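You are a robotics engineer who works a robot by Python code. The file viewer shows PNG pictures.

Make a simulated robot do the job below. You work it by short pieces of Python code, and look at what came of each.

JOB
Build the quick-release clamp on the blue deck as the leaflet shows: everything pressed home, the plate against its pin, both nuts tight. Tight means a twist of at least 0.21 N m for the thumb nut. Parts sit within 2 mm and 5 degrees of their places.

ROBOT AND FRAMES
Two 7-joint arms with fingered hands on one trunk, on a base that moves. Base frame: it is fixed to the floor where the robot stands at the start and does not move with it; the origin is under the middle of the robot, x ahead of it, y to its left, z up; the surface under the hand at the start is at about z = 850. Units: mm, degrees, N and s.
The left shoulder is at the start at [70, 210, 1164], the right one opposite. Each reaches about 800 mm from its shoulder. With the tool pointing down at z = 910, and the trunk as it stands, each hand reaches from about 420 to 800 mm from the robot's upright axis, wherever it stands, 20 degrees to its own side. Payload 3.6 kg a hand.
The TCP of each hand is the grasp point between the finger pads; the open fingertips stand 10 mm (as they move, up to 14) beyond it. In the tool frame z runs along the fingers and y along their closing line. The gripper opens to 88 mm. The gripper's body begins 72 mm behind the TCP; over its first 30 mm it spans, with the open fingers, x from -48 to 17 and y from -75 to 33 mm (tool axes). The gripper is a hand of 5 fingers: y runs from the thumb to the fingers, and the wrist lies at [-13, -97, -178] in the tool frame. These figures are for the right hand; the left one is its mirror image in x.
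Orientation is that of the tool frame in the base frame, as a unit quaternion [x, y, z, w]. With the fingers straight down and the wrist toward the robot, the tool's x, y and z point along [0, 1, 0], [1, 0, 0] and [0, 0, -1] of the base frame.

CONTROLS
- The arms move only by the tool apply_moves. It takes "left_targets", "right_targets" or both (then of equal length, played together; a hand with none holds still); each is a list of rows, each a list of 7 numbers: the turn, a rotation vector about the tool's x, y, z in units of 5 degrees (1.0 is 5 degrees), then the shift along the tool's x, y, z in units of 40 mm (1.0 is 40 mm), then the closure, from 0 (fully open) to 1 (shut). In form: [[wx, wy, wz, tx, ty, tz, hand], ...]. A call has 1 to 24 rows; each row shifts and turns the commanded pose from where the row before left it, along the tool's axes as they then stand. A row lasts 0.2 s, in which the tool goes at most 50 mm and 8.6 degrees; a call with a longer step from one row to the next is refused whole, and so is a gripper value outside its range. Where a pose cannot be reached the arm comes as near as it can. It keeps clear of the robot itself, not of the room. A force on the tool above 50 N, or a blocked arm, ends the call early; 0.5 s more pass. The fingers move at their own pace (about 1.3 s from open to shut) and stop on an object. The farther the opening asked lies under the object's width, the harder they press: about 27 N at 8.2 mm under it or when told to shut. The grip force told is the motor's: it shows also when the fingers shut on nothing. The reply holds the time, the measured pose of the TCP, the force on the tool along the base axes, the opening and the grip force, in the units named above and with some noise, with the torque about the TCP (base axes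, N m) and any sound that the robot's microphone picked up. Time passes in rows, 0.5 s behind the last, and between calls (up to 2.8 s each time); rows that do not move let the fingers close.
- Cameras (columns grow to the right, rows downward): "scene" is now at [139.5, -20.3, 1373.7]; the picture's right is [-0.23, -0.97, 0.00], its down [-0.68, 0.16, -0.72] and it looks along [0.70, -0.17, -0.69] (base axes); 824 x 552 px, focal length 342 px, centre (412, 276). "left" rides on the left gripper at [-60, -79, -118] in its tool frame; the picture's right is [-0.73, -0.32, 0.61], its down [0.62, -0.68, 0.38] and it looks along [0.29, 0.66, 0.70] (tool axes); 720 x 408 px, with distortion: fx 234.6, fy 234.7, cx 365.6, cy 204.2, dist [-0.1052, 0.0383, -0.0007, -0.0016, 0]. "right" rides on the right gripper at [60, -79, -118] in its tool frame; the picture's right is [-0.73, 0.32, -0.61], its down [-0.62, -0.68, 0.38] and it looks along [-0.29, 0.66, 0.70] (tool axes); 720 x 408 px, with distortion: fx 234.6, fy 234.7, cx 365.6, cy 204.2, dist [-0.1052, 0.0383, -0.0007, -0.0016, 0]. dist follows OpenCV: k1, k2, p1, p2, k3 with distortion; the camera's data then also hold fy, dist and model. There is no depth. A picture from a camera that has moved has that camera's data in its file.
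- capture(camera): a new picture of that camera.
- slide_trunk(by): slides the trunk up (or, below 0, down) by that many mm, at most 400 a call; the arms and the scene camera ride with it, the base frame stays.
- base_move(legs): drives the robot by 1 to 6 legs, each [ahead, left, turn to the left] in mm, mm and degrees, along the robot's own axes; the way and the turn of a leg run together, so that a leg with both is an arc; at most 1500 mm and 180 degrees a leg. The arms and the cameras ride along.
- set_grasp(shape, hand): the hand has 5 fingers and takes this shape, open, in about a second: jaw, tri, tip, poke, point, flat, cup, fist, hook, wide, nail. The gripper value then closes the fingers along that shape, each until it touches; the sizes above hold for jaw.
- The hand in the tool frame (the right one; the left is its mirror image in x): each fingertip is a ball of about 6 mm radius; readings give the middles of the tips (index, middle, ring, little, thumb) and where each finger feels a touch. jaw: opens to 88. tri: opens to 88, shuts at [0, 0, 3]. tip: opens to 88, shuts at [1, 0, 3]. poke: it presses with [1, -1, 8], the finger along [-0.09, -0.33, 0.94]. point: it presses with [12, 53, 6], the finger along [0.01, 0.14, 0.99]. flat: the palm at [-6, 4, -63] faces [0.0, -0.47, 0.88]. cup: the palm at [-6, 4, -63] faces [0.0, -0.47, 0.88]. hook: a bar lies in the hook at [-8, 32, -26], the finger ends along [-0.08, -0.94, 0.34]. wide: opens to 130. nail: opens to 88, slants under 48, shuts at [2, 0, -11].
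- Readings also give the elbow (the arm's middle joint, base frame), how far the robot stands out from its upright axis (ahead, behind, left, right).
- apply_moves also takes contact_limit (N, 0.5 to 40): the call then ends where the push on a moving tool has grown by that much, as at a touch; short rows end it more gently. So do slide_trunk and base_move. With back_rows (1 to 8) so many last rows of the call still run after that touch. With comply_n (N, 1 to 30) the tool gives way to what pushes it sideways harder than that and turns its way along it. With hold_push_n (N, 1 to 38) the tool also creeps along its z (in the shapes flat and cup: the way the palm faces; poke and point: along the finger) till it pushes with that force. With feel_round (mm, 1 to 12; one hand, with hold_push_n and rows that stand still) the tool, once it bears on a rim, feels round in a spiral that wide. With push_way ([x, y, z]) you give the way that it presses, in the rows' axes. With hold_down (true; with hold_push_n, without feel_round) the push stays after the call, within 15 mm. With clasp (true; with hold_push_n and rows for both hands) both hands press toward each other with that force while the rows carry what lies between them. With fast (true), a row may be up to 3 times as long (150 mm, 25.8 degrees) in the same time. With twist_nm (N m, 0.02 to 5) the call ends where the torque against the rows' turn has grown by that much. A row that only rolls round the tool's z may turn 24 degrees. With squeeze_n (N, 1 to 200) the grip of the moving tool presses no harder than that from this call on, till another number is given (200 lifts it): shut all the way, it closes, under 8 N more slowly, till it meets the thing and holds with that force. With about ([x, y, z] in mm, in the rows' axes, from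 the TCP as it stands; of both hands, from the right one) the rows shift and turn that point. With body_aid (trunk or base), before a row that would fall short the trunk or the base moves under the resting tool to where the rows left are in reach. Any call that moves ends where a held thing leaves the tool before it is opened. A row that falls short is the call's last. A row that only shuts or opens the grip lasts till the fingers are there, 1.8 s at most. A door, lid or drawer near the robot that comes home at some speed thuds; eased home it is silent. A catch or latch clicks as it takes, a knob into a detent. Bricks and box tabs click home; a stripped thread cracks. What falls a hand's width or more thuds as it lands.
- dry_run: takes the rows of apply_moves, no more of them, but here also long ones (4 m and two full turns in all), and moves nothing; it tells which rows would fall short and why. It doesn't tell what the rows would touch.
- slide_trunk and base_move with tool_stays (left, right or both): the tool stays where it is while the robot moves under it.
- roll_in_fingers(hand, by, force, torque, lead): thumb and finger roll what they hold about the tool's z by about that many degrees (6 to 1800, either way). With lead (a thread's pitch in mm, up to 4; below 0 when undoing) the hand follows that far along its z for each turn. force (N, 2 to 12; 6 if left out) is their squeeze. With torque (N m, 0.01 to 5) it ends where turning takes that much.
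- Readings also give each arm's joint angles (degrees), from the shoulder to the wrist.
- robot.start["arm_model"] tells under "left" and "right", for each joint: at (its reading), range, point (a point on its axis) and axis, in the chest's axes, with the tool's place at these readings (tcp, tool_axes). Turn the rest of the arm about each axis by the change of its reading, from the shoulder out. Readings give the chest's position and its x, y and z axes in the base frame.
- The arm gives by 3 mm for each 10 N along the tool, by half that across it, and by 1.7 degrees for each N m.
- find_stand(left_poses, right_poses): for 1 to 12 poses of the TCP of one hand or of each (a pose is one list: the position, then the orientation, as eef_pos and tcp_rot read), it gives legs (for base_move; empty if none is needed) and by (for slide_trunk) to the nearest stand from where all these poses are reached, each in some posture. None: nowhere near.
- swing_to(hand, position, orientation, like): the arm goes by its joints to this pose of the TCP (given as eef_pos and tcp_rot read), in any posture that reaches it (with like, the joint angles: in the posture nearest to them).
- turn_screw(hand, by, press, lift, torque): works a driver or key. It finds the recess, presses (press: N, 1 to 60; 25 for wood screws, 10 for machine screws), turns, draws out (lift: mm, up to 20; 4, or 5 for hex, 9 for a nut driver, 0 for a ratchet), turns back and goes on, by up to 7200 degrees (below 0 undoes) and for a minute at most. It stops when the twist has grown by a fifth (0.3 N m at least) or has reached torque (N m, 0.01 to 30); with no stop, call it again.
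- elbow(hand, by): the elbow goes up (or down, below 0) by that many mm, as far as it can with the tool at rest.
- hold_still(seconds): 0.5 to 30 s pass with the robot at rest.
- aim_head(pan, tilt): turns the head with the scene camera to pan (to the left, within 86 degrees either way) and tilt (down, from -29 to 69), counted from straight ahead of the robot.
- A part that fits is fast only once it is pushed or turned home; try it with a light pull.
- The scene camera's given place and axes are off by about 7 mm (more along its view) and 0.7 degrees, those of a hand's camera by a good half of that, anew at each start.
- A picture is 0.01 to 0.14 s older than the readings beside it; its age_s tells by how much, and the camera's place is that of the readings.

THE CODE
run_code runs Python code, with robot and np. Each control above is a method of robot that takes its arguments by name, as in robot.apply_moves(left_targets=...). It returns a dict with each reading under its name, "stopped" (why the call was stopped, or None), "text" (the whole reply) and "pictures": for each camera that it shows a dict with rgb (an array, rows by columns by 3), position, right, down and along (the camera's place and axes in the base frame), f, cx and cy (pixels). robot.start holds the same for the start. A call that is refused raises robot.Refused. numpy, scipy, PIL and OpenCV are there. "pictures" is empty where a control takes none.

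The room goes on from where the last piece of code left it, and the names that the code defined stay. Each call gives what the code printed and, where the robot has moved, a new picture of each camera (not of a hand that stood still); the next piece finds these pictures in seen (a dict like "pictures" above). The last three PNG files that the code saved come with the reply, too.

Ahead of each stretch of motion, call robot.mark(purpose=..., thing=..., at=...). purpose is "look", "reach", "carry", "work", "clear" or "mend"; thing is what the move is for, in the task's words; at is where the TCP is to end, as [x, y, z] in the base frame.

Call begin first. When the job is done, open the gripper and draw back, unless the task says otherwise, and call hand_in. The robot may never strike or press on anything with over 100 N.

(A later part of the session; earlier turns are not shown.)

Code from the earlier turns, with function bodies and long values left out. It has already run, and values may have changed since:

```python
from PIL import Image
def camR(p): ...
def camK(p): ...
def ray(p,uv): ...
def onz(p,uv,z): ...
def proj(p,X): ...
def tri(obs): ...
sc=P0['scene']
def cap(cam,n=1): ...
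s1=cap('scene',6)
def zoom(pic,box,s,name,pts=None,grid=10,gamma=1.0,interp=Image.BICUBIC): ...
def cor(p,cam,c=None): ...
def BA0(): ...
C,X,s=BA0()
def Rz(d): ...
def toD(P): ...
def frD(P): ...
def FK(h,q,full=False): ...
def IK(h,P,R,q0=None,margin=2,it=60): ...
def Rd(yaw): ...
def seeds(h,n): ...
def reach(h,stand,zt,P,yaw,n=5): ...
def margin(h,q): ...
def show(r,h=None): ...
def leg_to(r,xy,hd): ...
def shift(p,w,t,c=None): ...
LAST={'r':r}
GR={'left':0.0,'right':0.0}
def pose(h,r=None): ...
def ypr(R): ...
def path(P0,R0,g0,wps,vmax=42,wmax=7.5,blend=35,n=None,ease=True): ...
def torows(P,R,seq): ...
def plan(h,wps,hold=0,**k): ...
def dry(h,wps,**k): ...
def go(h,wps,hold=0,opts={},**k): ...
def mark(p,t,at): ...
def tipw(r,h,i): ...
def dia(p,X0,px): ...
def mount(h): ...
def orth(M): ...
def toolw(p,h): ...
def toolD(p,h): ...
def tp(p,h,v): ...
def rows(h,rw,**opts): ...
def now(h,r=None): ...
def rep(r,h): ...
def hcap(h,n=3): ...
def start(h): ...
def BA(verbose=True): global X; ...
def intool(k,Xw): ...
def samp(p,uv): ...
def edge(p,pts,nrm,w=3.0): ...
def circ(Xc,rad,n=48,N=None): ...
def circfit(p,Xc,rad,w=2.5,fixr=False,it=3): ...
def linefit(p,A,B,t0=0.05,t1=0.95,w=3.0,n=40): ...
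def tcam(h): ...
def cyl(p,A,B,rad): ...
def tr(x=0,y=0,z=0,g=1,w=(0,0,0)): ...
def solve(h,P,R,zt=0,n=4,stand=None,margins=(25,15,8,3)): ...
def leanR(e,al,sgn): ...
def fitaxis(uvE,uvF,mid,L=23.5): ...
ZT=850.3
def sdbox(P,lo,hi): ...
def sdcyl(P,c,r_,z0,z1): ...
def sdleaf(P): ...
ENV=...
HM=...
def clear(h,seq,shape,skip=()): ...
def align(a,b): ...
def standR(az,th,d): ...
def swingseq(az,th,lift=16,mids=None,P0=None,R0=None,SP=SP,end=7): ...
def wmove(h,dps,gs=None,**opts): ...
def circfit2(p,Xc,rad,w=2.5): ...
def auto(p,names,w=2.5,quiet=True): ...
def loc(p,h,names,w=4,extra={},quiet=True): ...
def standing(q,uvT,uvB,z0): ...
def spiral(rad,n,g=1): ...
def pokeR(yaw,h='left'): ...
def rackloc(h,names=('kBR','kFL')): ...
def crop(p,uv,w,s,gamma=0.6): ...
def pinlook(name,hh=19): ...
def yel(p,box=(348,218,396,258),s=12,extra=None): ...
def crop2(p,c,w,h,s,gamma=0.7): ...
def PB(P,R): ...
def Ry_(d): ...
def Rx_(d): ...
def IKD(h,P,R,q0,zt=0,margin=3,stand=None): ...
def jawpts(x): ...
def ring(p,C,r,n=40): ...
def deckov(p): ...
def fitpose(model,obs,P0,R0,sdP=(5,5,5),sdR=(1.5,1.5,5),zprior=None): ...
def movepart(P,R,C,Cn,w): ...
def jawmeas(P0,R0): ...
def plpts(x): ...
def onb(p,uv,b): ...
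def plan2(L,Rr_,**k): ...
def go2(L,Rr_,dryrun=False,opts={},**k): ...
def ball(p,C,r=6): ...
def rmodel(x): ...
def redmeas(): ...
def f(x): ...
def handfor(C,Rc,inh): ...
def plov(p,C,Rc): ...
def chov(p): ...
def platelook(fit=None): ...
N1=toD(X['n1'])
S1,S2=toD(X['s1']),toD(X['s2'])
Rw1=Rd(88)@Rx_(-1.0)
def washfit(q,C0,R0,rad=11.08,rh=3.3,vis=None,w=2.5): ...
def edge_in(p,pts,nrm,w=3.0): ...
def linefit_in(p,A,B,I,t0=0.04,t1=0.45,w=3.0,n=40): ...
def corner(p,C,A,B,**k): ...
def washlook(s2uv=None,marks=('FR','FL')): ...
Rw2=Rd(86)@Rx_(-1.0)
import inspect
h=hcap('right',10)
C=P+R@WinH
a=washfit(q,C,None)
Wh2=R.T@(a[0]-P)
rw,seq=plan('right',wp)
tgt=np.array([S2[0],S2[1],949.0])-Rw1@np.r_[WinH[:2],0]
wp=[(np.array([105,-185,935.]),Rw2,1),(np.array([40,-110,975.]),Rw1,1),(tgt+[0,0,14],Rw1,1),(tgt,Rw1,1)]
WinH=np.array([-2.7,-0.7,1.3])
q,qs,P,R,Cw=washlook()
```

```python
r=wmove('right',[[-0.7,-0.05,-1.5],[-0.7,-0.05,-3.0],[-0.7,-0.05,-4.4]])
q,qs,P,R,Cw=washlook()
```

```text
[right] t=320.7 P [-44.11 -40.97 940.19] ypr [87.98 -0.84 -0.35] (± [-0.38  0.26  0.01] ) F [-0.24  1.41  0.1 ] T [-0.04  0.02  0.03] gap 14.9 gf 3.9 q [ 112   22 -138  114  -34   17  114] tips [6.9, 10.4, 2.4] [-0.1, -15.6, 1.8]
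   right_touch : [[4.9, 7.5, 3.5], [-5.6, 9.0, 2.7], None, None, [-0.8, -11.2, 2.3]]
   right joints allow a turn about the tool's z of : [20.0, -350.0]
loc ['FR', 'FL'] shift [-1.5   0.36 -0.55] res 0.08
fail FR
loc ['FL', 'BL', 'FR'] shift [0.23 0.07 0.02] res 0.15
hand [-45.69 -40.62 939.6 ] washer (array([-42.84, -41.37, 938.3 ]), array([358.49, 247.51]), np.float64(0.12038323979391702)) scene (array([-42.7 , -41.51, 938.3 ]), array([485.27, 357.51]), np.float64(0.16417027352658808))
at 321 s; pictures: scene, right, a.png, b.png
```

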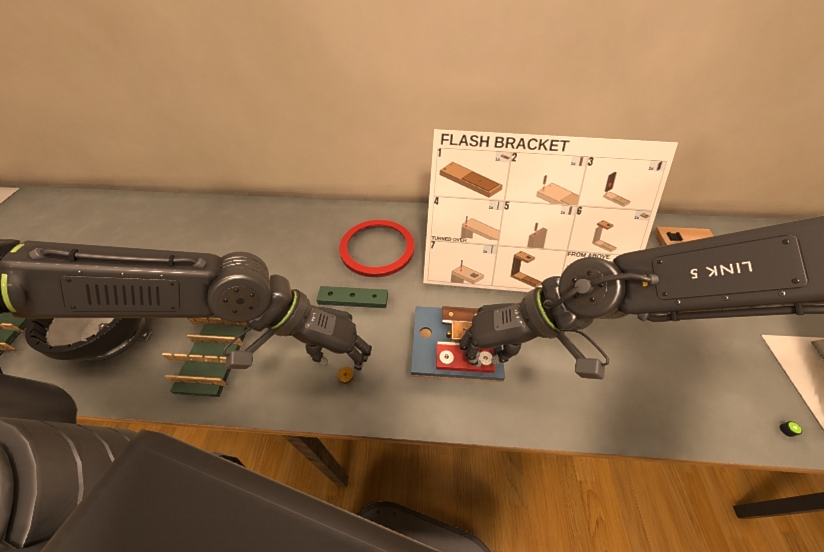

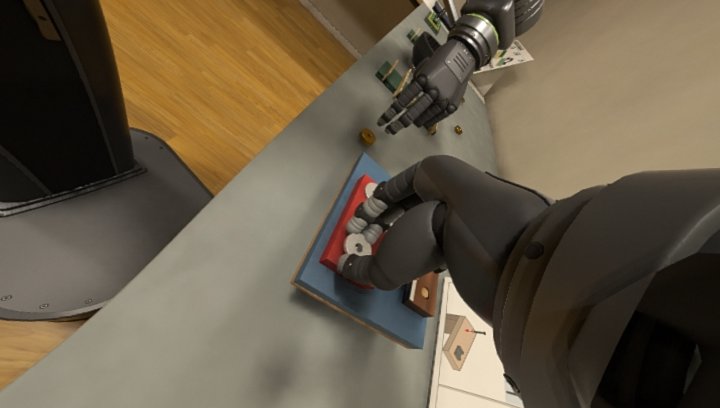

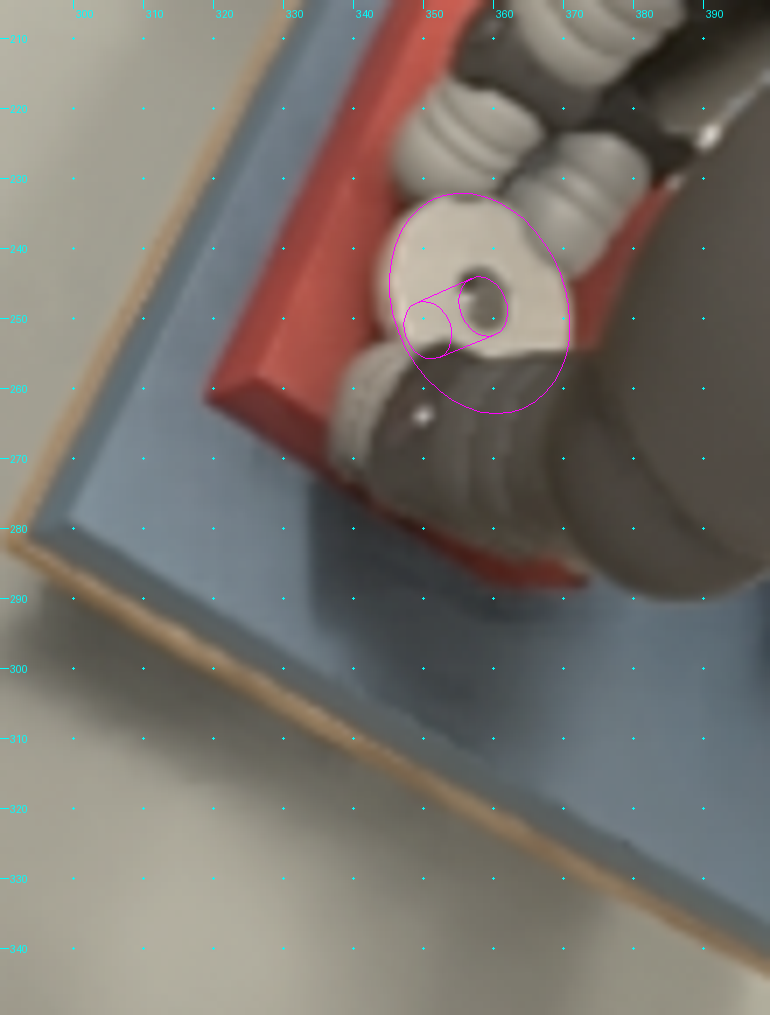

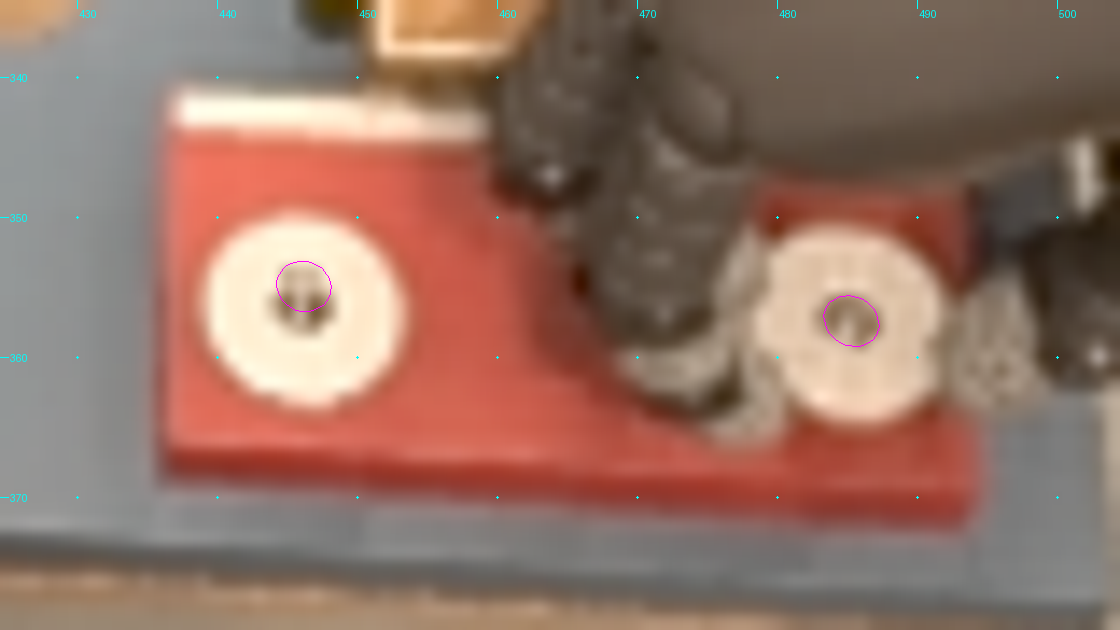

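```python
r=rows('right',[tr(z=1.0),tr(g=.70),tr(g=.68),tr(g=.68)])
mark('clear','washer',[-45,-41,963])
r=wmove('right',[[0,0,8],[0,-2,24]])
s=cap('scene',6); qs=loc(s,'scene',['FL','BL','FR'],w=3)[0]
zoom(qs,(425,325,505,380),14,'b.png',gamma=0.7,pts=[ring(qs,X['s1'],3),ring(qs,X['s2'],3)])
h=hcap('right',6); q,P,R=loc(h,'right',['FR','FL'],w=5)
zoom(q,(280,195,400,330),8,'a.png',gamma=0.7,pts=[ring(q,X['s2']+[0,0,-7],11.1)]+cyl(q,X['s2']+[0,0,-7],X['s2'],3))
```

```text
[right] t=323.0 P [-44.5  -40.52 939.79] ypr [88.04 -0.92 -0.36] (± [-0.24 -0.4   0.81] ) F [-0.19  0.46  1.9 ] T [ 0.06 -0.02  0.01] gap 30.1 gf 0.0 q [ 112   22 -137  114  -34   17  114] tips [8.2, 21.2, 2.4] [-0.2, -20.7, 1.8]
   left_mean force : [-0.03, 0.05, 0.11]
   right_mean force : [0.0, -0.03, 2.46]
   right_touch : [[11.2, 21.8, 10.2], [-10.1, 20.4, 9.8], None, None, None]
   right joints allow a turn about the tool's z of : [20.0, -350.0]
[right] t=324.1 P [-45.03 -42.7  962.99] ypr [87.9  -0.86 -0.32] (± [0.12 0.09 0.21] ) F [ 0.17  0.39 -0.6 ] T [ 0.01  0.01 -0.01] gap 28.6 gf 0.0 q [ 115   23 -137  115  -33   19  115] tips [7.2, 19.6, 3.6] [-0.2, -20.7, 1.8]
   right joints allow a turn about the tool's z of : [20.0, -340.0]
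fail FR
fail FR
loc ['FL', 'BL'] shift [ 0.02 -0.06 -0.02] res 0.10
loc ['FR', 'FL'] shift [-0.48 -0.01 -0.46] res 0.07
at 324 s; pictures: scene, right, b.png, a.png
```

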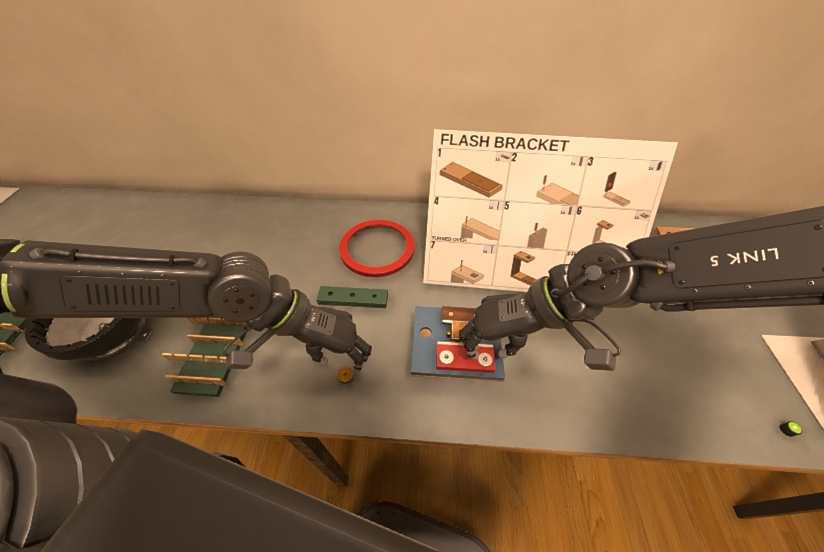

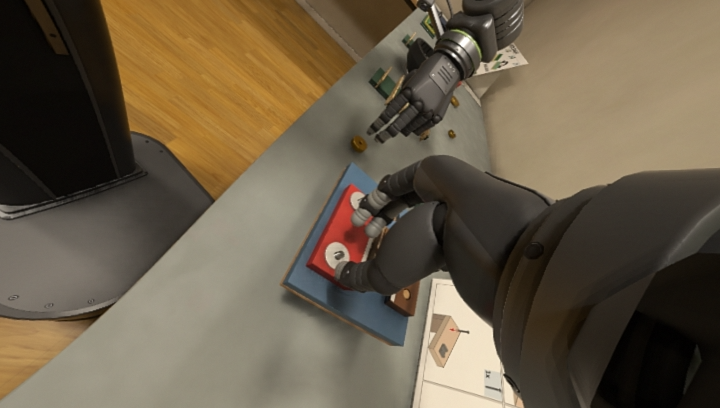

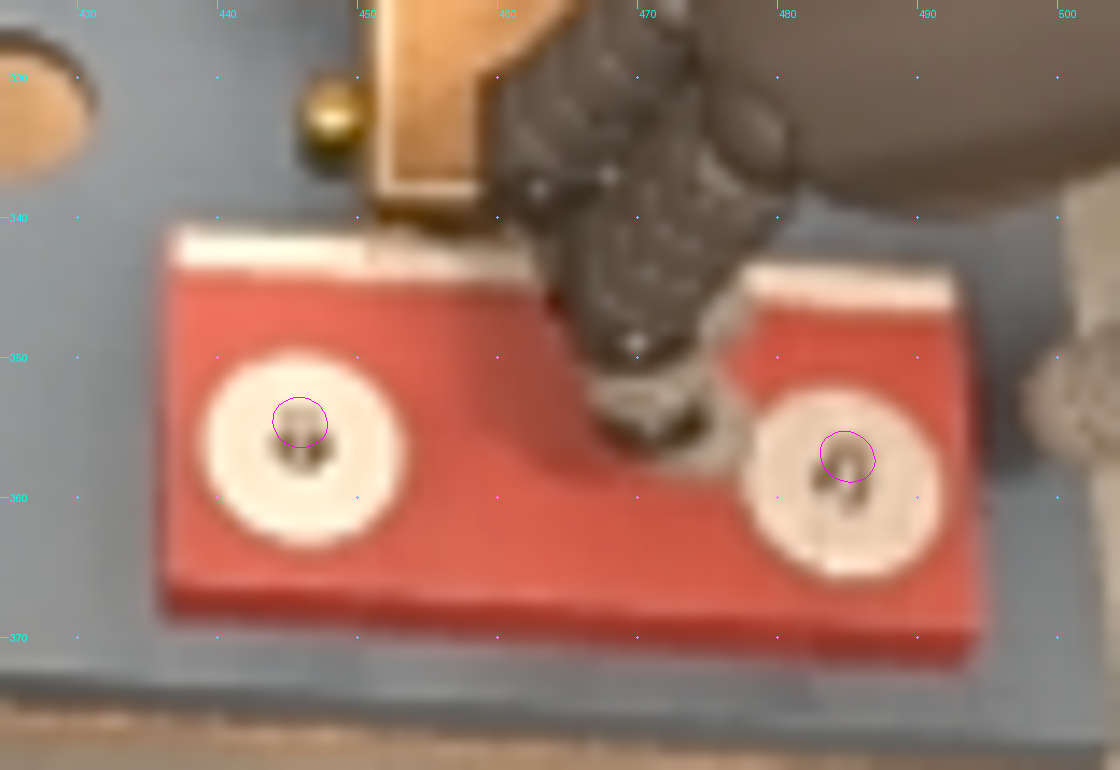

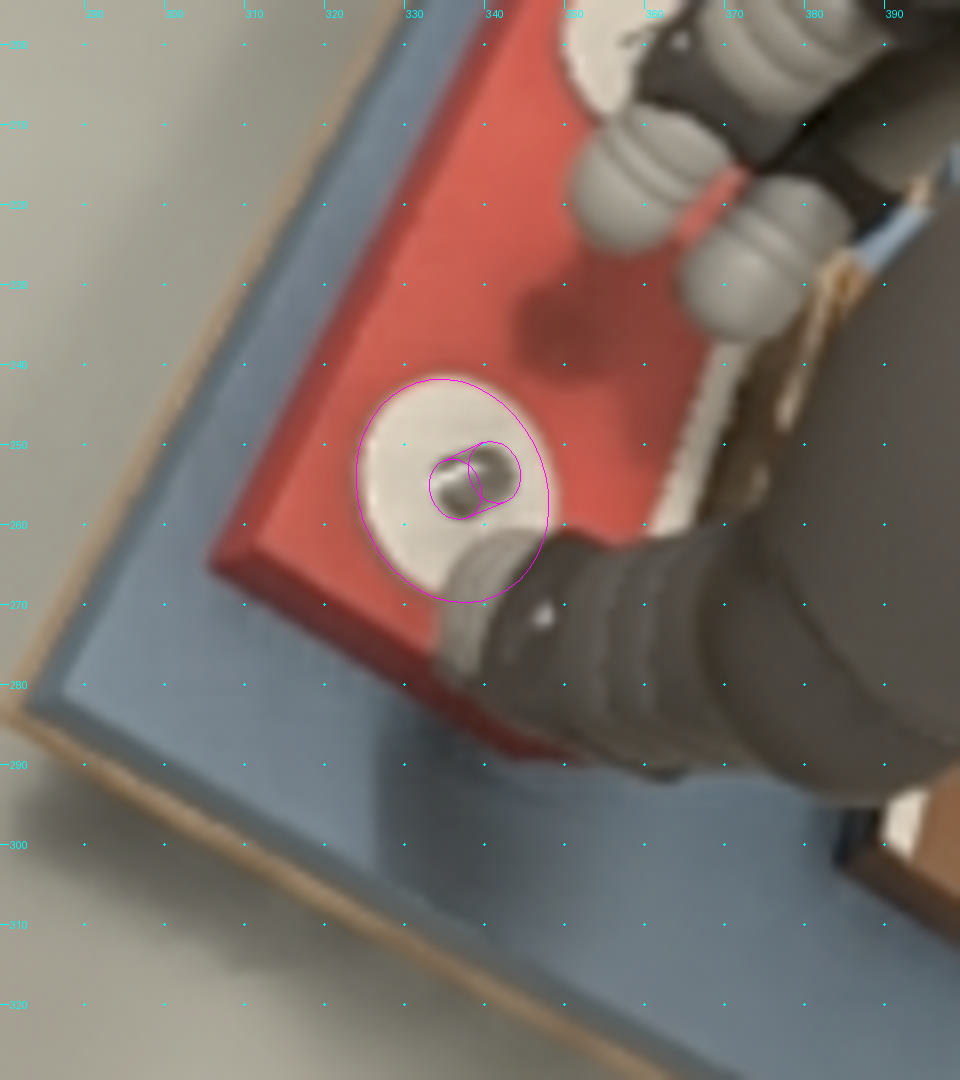

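```python
hl=hcap('left',10); ql=cor(hl,'left'); PL,RL=toolD(hl,'left'); print(PL,ypr(RL),N1)
qr=q
Nt=np.array([-54.4,185.8,863.6])
ims=[]
for pic,w_ in ((ql,28),(qr,14),(qs,14)):
    uv=proj(pic,frD(Nt)); uv=np.ravel(uv); print(uv)
    zoom(pic,(uv[0]-w_,uv[1]-w_,uv[0]+w_,uv[1]+w_),int(280/w_),'t.png',gamma=0.6,pts=cyl(pic,frD([Nt[0],Nt[1],ZT]),frD(Nt),14))
    a_=Image.open('t.png').copy()
    zoom(pic,(uv[0]-w_,uv[1]-w_,uv[0]+w_,uv[1]+w_),int(280/w_),'t.png',gamma=0.6)
    ims.append((a_,Image.open('t.png').copy()))
W_=Image.new('RGB',(560*3,1120))
for i,(a_,b_) in enumerate(ims): W_.paste(a_,(560*i,0)); W_.paste(b_,(560*i,560))
W_.save('a.png'); Image.fromarray(ql['rgb']).save('b.png')
```

```text
[-54.44 186.37 913.23] [-88.16   0.07   0.07] [-54.44 185.81 863.52]
[403.79 255.31]
[360.47 141.95]
[344.83 373.51]
at 324 s; pictures: t.png, a.png, b.png
```

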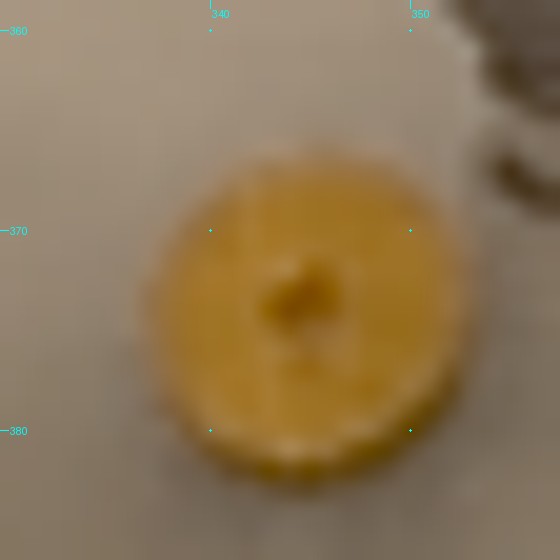

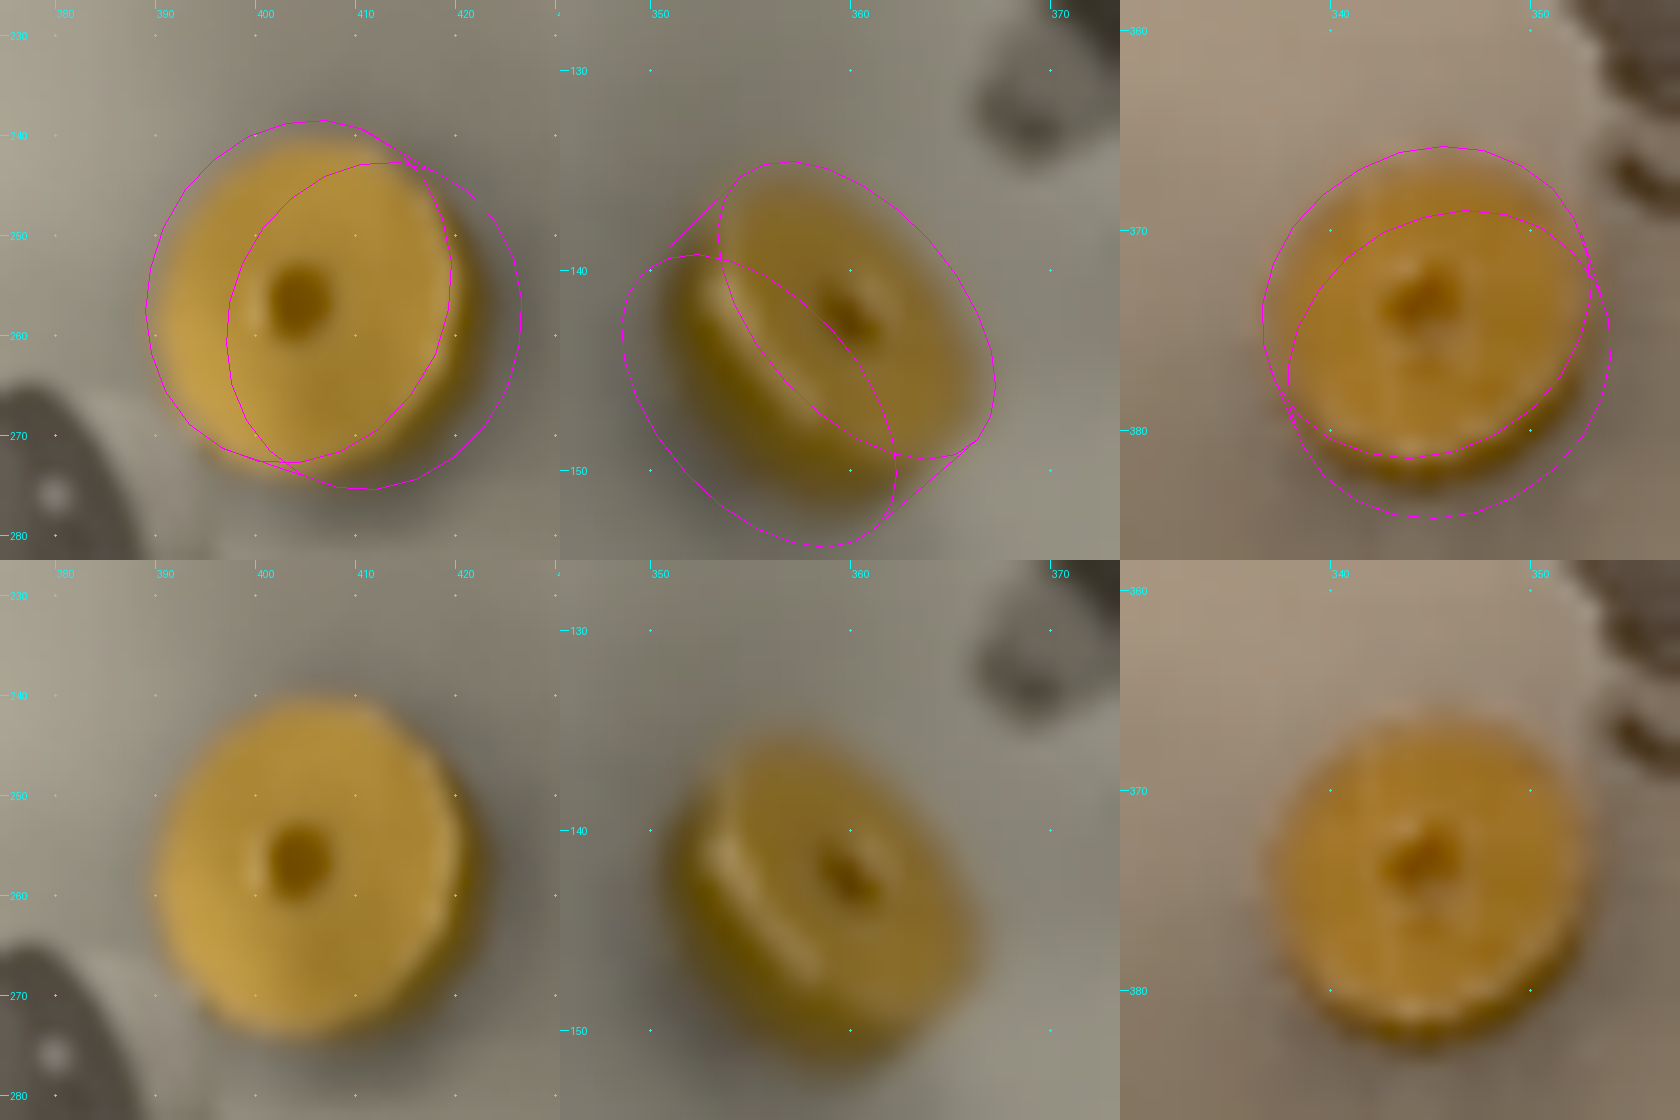

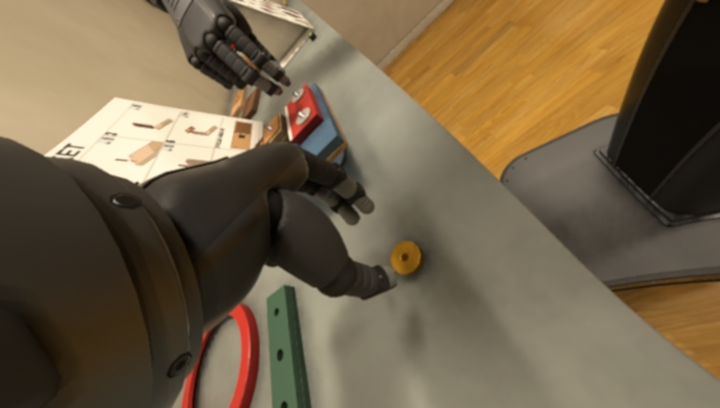

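```python
res=tri([(ql,(404.9,256.6)),(qr,(360.0,142.6)),(qs,(344.7,373.7))]); print(res)
Xn=toD(res[0] if isinstance(res,tuple) else res); print(Xn)
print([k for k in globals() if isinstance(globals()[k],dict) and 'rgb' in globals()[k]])
import os; print([f for f in os.listdir('.') if f.endswith('.png')])
```

```text
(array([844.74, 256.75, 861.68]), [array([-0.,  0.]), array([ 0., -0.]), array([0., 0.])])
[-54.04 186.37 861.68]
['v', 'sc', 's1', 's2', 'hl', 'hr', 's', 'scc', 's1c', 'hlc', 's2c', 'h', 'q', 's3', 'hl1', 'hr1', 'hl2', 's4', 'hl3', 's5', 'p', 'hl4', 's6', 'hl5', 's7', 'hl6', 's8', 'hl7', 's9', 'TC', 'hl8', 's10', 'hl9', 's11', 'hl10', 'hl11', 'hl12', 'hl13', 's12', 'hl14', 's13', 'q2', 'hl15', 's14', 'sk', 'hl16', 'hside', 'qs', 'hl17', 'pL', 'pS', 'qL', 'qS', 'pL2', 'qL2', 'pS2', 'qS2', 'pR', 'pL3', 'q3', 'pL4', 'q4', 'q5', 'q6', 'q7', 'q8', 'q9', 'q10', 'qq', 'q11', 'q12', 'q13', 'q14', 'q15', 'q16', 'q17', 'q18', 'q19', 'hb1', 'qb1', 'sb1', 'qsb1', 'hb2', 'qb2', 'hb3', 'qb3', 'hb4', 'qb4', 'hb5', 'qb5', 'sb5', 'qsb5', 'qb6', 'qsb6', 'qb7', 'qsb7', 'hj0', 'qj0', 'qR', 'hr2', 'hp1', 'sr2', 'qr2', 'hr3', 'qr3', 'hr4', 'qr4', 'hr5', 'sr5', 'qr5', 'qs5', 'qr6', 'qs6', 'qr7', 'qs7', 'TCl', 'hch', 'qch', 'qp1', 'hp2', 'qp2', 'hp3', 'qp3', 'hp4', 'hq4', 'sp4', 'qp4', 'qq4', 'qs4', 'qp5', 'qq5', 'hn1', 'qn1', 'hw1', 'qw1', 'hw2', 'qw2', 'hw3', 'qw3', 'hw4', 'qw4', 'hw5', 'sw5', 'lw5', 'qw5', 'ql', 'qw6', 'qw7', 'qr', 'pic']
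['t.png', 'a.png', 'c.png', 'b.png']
at 324 s; pictures: none, as the robot has not moved
```

```python
names=['v','sc','s1','s2','s3','s4','s5','s6','hr1','hr2','hr3','hw1']
W_=Image.new('RGB',(412*4,276*3))
for i,n in enumerate(names):
    W_.paste(Image.fromarray(globals()[n]['rgb']).resize((412,276)),(412*(i%4),276*(i//4)))
W_.save('a.png')
```

```text
at 324 s; pictures: a.png
```

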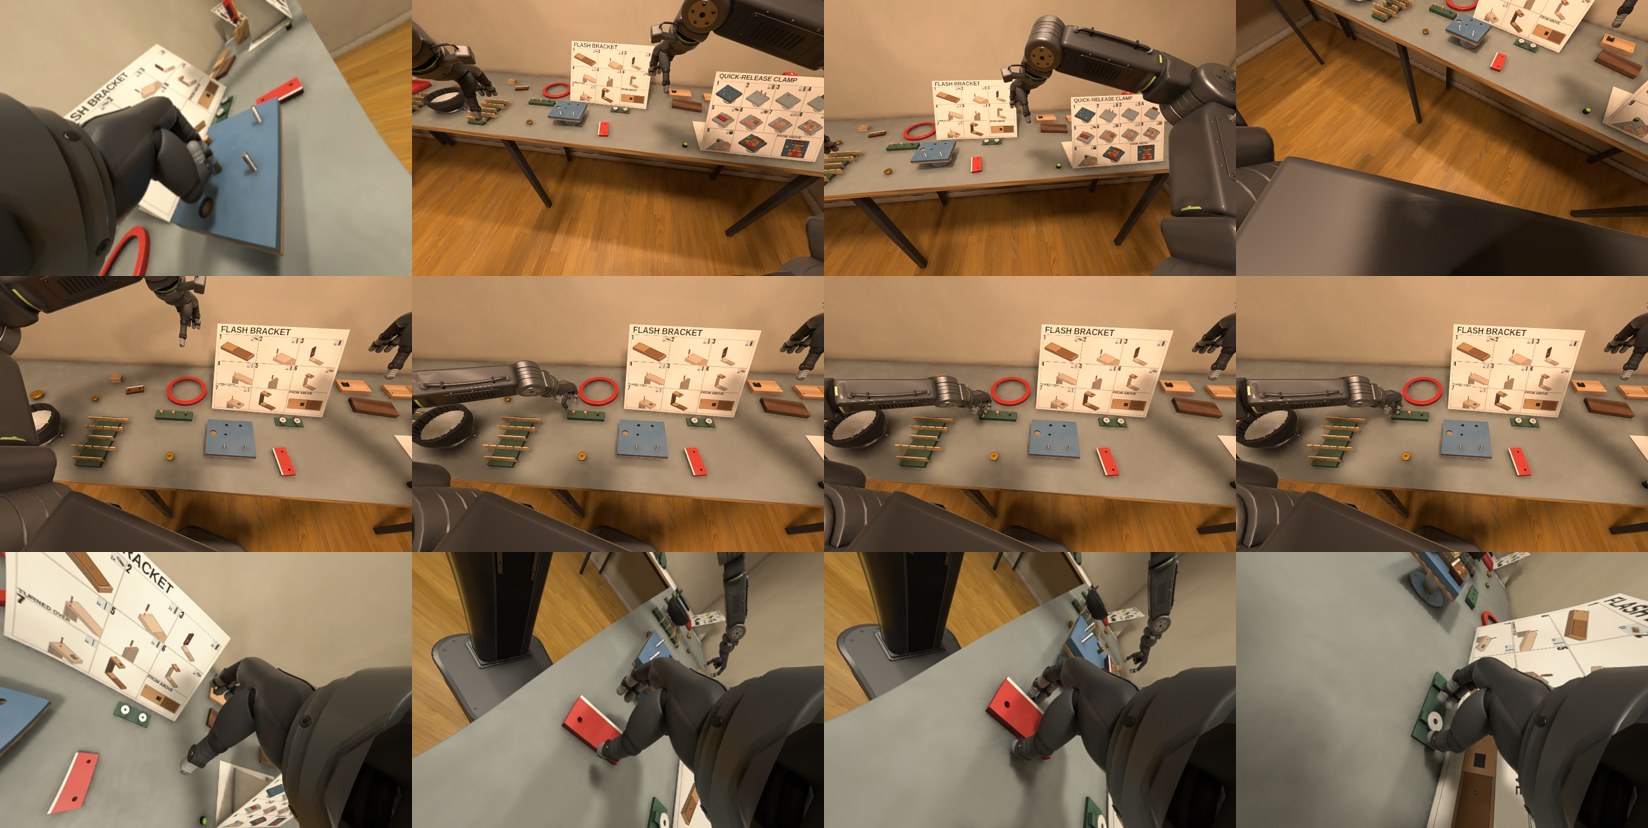

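```python
zoom(sc,(560,130,824,350),6,'a.png',grid=0)
zoom(s1,(480,180,700,350),7,'b.png',grid=0)
zoom(sc,(215,230,255,260),20,'c.png',grid=0,gamma=0.6)
```

```text
at 324 s; pictures: a.png, b.png, c.png
```

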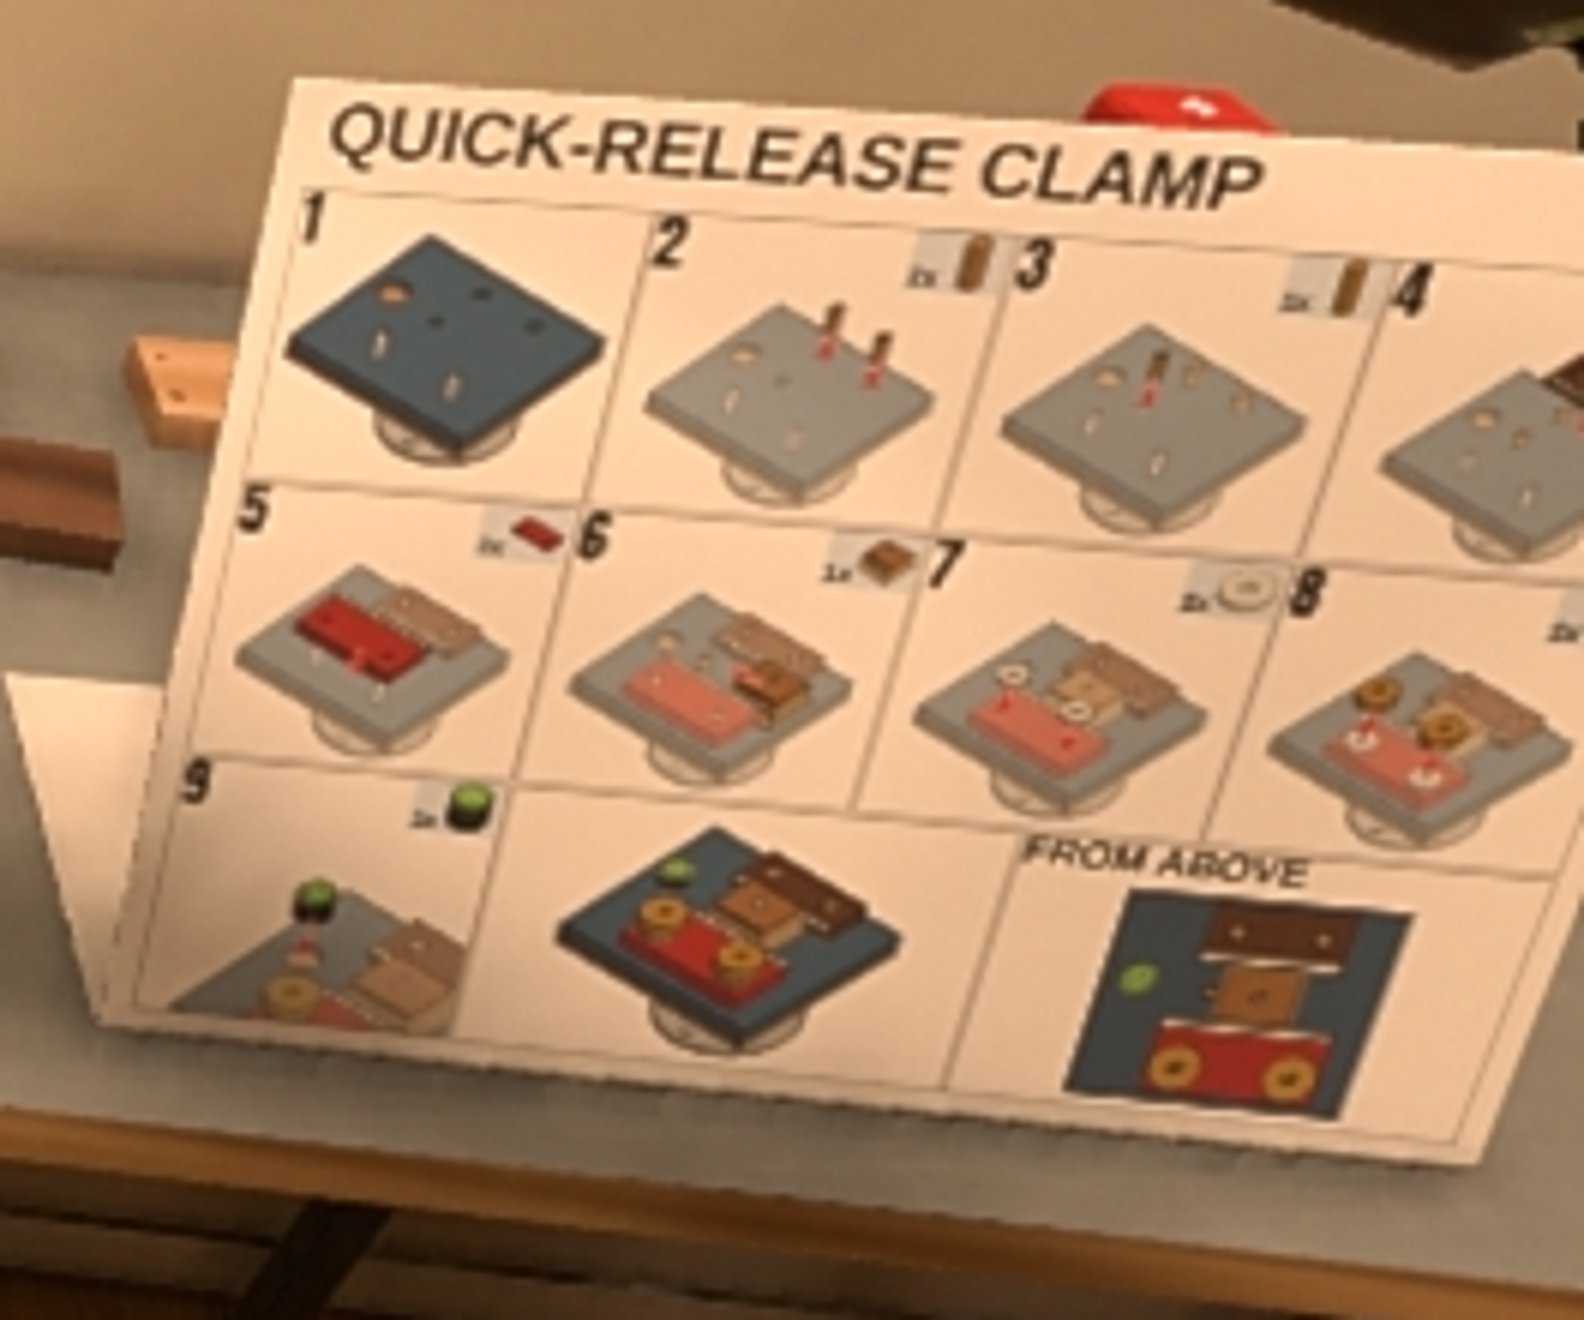

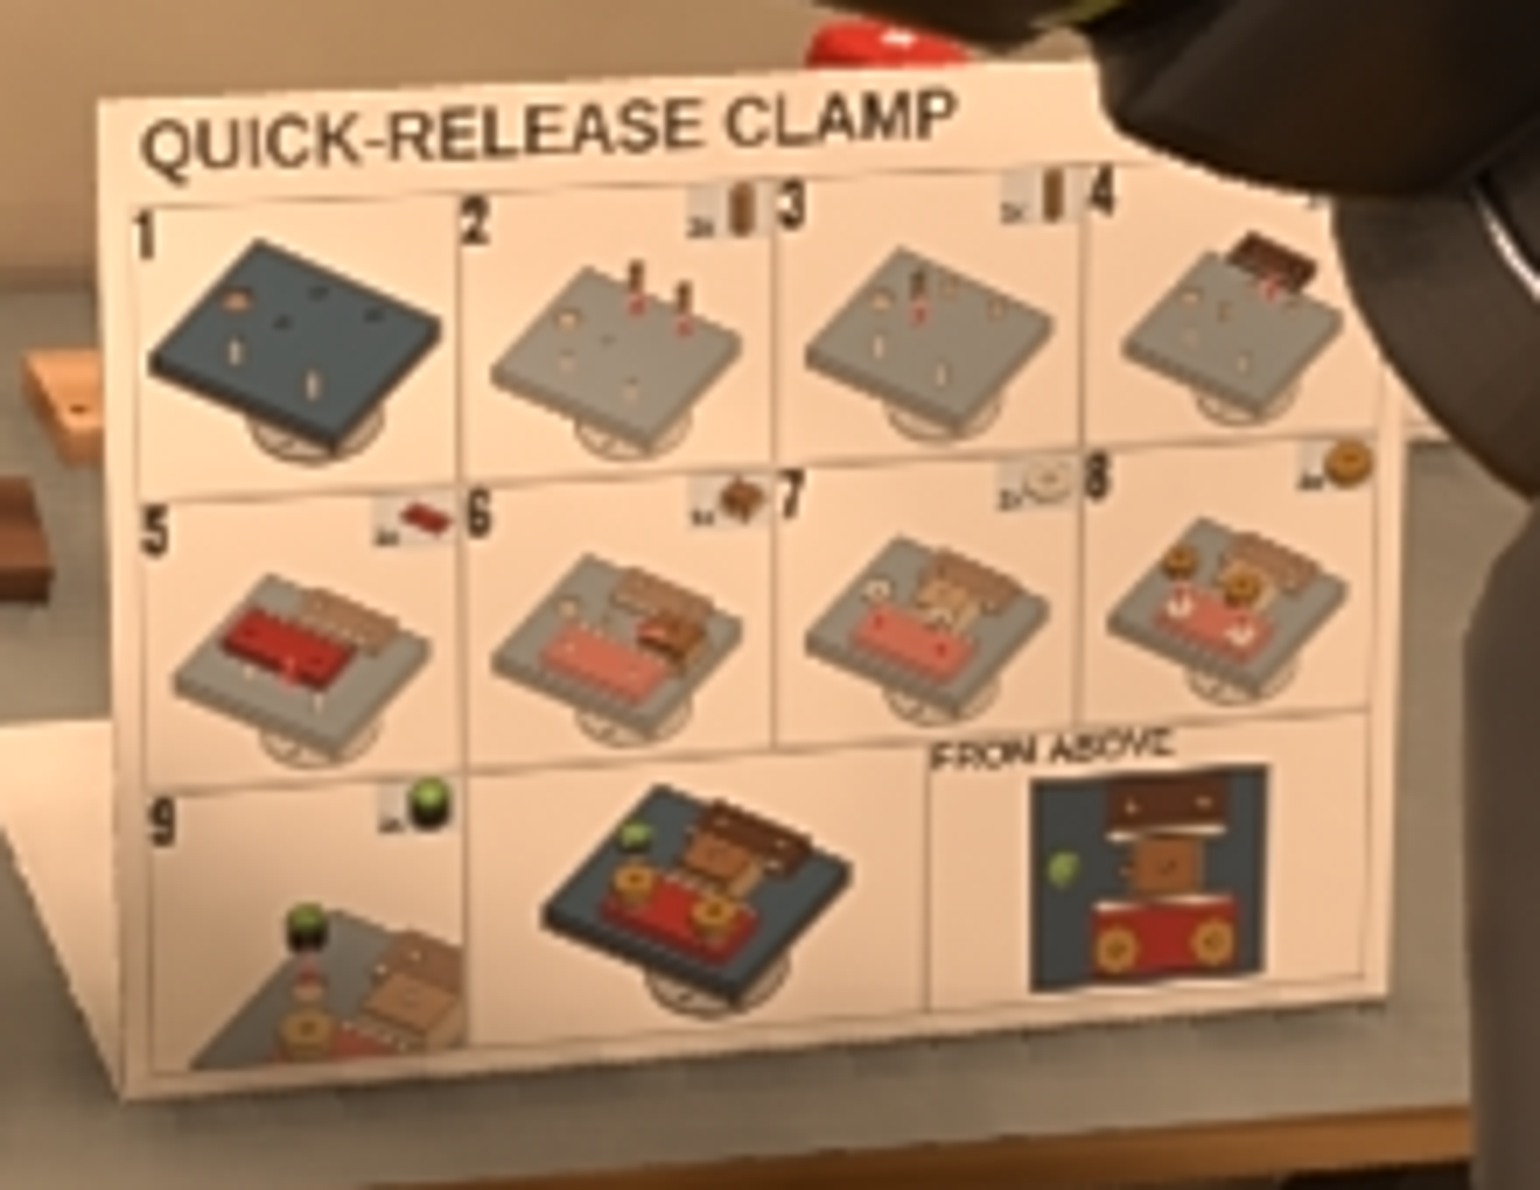

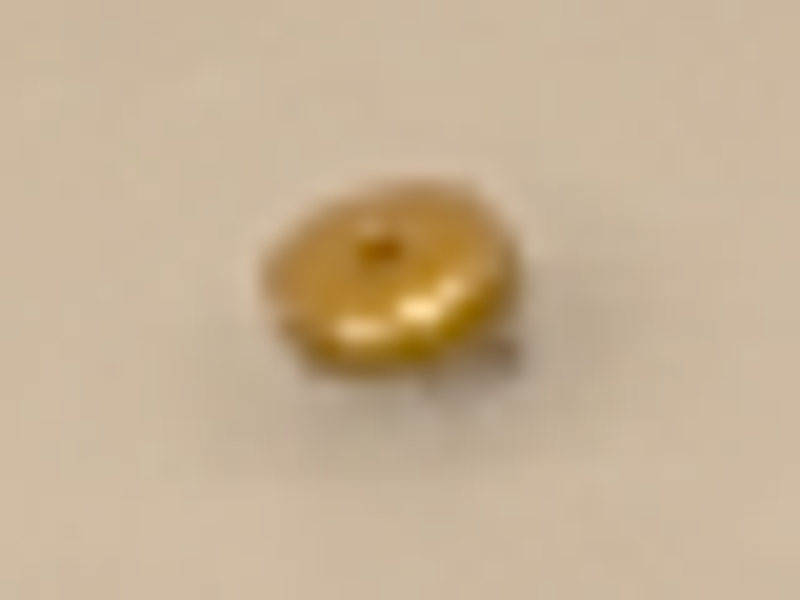

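```python
print(HM.keys()); print(ENV.keys())
N1=np.array([-54.1,186.3,861.7])
for yaw in (-88,-75,-60,-45,-30):
    print(yaw,[solve('left',p_,Rd(yaw),zt=55)[0] for p_ in ([180,540,861],[180,540,920],[-42.4,-41.65,950],[-42.4,-41.65,940],[-42.9,18.4,940])])
for yaw in (88,70,50,30,10,-10):
    print('R',yaw,[solve('right',p_,Rd(yaw),zt=55)[0] for p_ in ([-62,-235,965],[-87.4,-527.8,862],[-87.4,-527.8,920],[6.6,53,930])])
```

```text
dict_keys(['nail', 'tip', 'tri'])
dict_keys(['table', 'deck', 's1', 's2', 'rack', 'pin', 'nut1', 'leaf', 'ring', 'slats', 'wall', 'red', 'wash', 'leaf2', 'bowl', 'dow2'])
-88 [-1, -1, 15, 15, 8]
-75 [-1, -1, 15, 15, 8]
-60 [-1, 3, 8, 8, 3]
-45 [15, 15, 8, 8, 3]
-30 [25, 25, 8, 8, 3]
R 88 [25, -1, -1, 25]
R 70 [25, 8, 3, 25]
R 50 [15, 15, 15, 25]
R 30 [8, 25, 25, 25]
R 10 [3, 25, 25, 15]
R -10 [3, 25, 25, 8]
at 324 s; pictures: none, as the robot has not moved
```

```python
for yaw in (-60,-75,-88,-100,-115,-130):
    o=[solve('left',p_,Rd(yaw),zt=55) for p_ in ([-42.4,-41.65,942],[-42.9,18.4,942])]
    print(yaw,[(x[0],None if x[1] is None else np.round(x[1]).astype(int).tolist()) for x in o])
print(LAST['r']['left_joint angles'], [ (j['range']) for j in robot.start['arm_model']['left']['joints']] if 'joints' in robot.start['arm_model']['left'] else robot.start['arm_model']['left'].keys())
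print(HM['tip'])
```

```text
-60 [(8, [84, 34, -106, 130, 40, -59, 64]), (3, [87, 47, -110, 137, 39, -54, 62])]
-75 [(15, [90, 35, -111, 127, 50, -44, 47]), (8, [92, 48, -115, 134, 50, -41, 41])]
-88 [(15, [96, 34, -117, 123, 64, -33, 27]), (8, [98, 46, -120, 130, 66, -32, 19])]
-100 [(25, [101, 31, -122, 119, 86, -26, 0]), (15, [102, 44, -124, 125, 88, -27, -9])]
-115 [(25, [96, 32, -117, 113, 108, -33, -35]), (15, [98, 43, -120, 120, 109, -34, -41])]
-130 [(25, [93, 29, -112, 107, 120, -44, -57]), (25, [96, 40, -116, 114, 120, -44, -62])]
[101.8, 83.5, -133.2, 135.1, 87.0, -33.3, -31.4] dict_keys(['at', 'range', 'point', 'axis', 'slides', 'tcp', 'tool_axes'])
[(-2, -38, -40, 12), (-5, -25, -70, 18), (-8, 35, -68, 11), (-63.3, -86.6, -126, 19), (-35, -80, -135, 12), (13, -97, -178, 48), (11, -64, -134, 42), (0, -55, -90, 20), (28, -55, -90, 20), (0, 13, -85, 20), (28, 13, -85, 20), (14, -20, -85, 30), (9, 20, -19, 9), (23, 20, -20, 9), (36, 18, -28, 8), (9, 0, -28, 7), (23, -2, -30, 7), (33, -2, -38, 7), (37, 28, -60, 11), (0, -11, 2, 7), (0, -22, -12, 9), (0, 10, 3, 6), (0, 18, -10, 8), (-3, 32, -28, 9)]
at 324 s; pictures: none, as the robot has not moved
```

```python
mark('reach','thumb nut',[N1[0],N1[1],861])
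r=robot.set_grasp(shape='tip',hand='left'); GR['left']=0; rep(r,'left')
Rn1=Rd(-88)
L=[(np.array([N1[0],N1[1],876.]),Rn1,0.56)]
Rr=[(np.array([-48,-90,978.]),Rd(86),0.68),(np.array([-62,-235,965.]),Rd(78),0.68)]
d,sl,sr=go2(L,Rr,dryrun=True,vmax=32)
if 'every row is in reach' in d['text']:
    r=go2(L,Rr,vmax=32)
    print(r['left_fingertips'])
    hl=hcap('left',8); ql=cor(hl,'left'); PL,RL=toolD(hl,'left')
    zoom(ql,(320,190,440,310),8,'a.png',gamma=0.7,pts=[ring(ql,frD(N1),13.6)])
```

```text
[left] t=325.0 P [-54.56 186.42 913.24] ypr [-88.16   0.09   0.11] (± [ 0.08 -0.39  0.66] ) F [-0.15 -0.17  0.2 ] T [-0.02  0.01 -0.02] gap 83.9 gf 0.1 q [ 102   84 -133  135   87  -33  -31] tips [-0.1, 45.9, 3.1] [-0.1, -50.1, 0.3]
8 every row is in reach
left fingertips at the last pose, as now bent (base frame): [[829.0, 213.0, 873.0], [852.0, 256.0, 911.0], [866.0, 254.0, 923.0], [876.0, 252.0, 928.0], [862.0, 303.0, 875.0]]
right fingertips at the last pose, as now bent (base frame): [[686.0, -112.0, 962.0], [699.0, -120.0, 962.0], [696.0, -148.0, 1012.0], [703.0, -155.0, 1017.0], [669.0, -150.0, 963.0]]
[left] t=327.2 P [-52.6  185.68 875.54] ypr [-88.13   0.15   0.11] (± [ 0.23 -0.64  0.06] ) F [-0.02 -0.22 -1.2 ] T [-0.02  0.   -0.01] gap 35.3 gf 0.1 q [  85   80 -123  130   83  -28  -32] tips [-1.5, 21.2, 3.2] [0.1, -24.8, 2.2]
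[right] t=327.2 P [ -60.9  -235.28  964.72] ypr [78.29 -0.2   0.15] (± [-0.62 -0.35  0.28] ) F [-0.95 -0.6  -0.5 ] T [-0.01  0.02  0.  ] gap 28.6 gf 0.1 q [ 105   64 -124  113  -56   47  115] tips [7.2, 19.6, 3.6] [-0.2, -20.7, 1.8]
   left joints allow a turn about the tool's z of : [200.0, 0.0]
   right joints allow a turn about the tool's z of : [30.0, -310.0]
[[-1.5, 21.2, 3.2], [7.8, -2.5, -41.5], [21.3, -5.8, -48.9], [30.2, -7.1, -52.7], [0.1, -24.8, 2.2]]
at 327 s; pictures: scene, right, left, a.png
```

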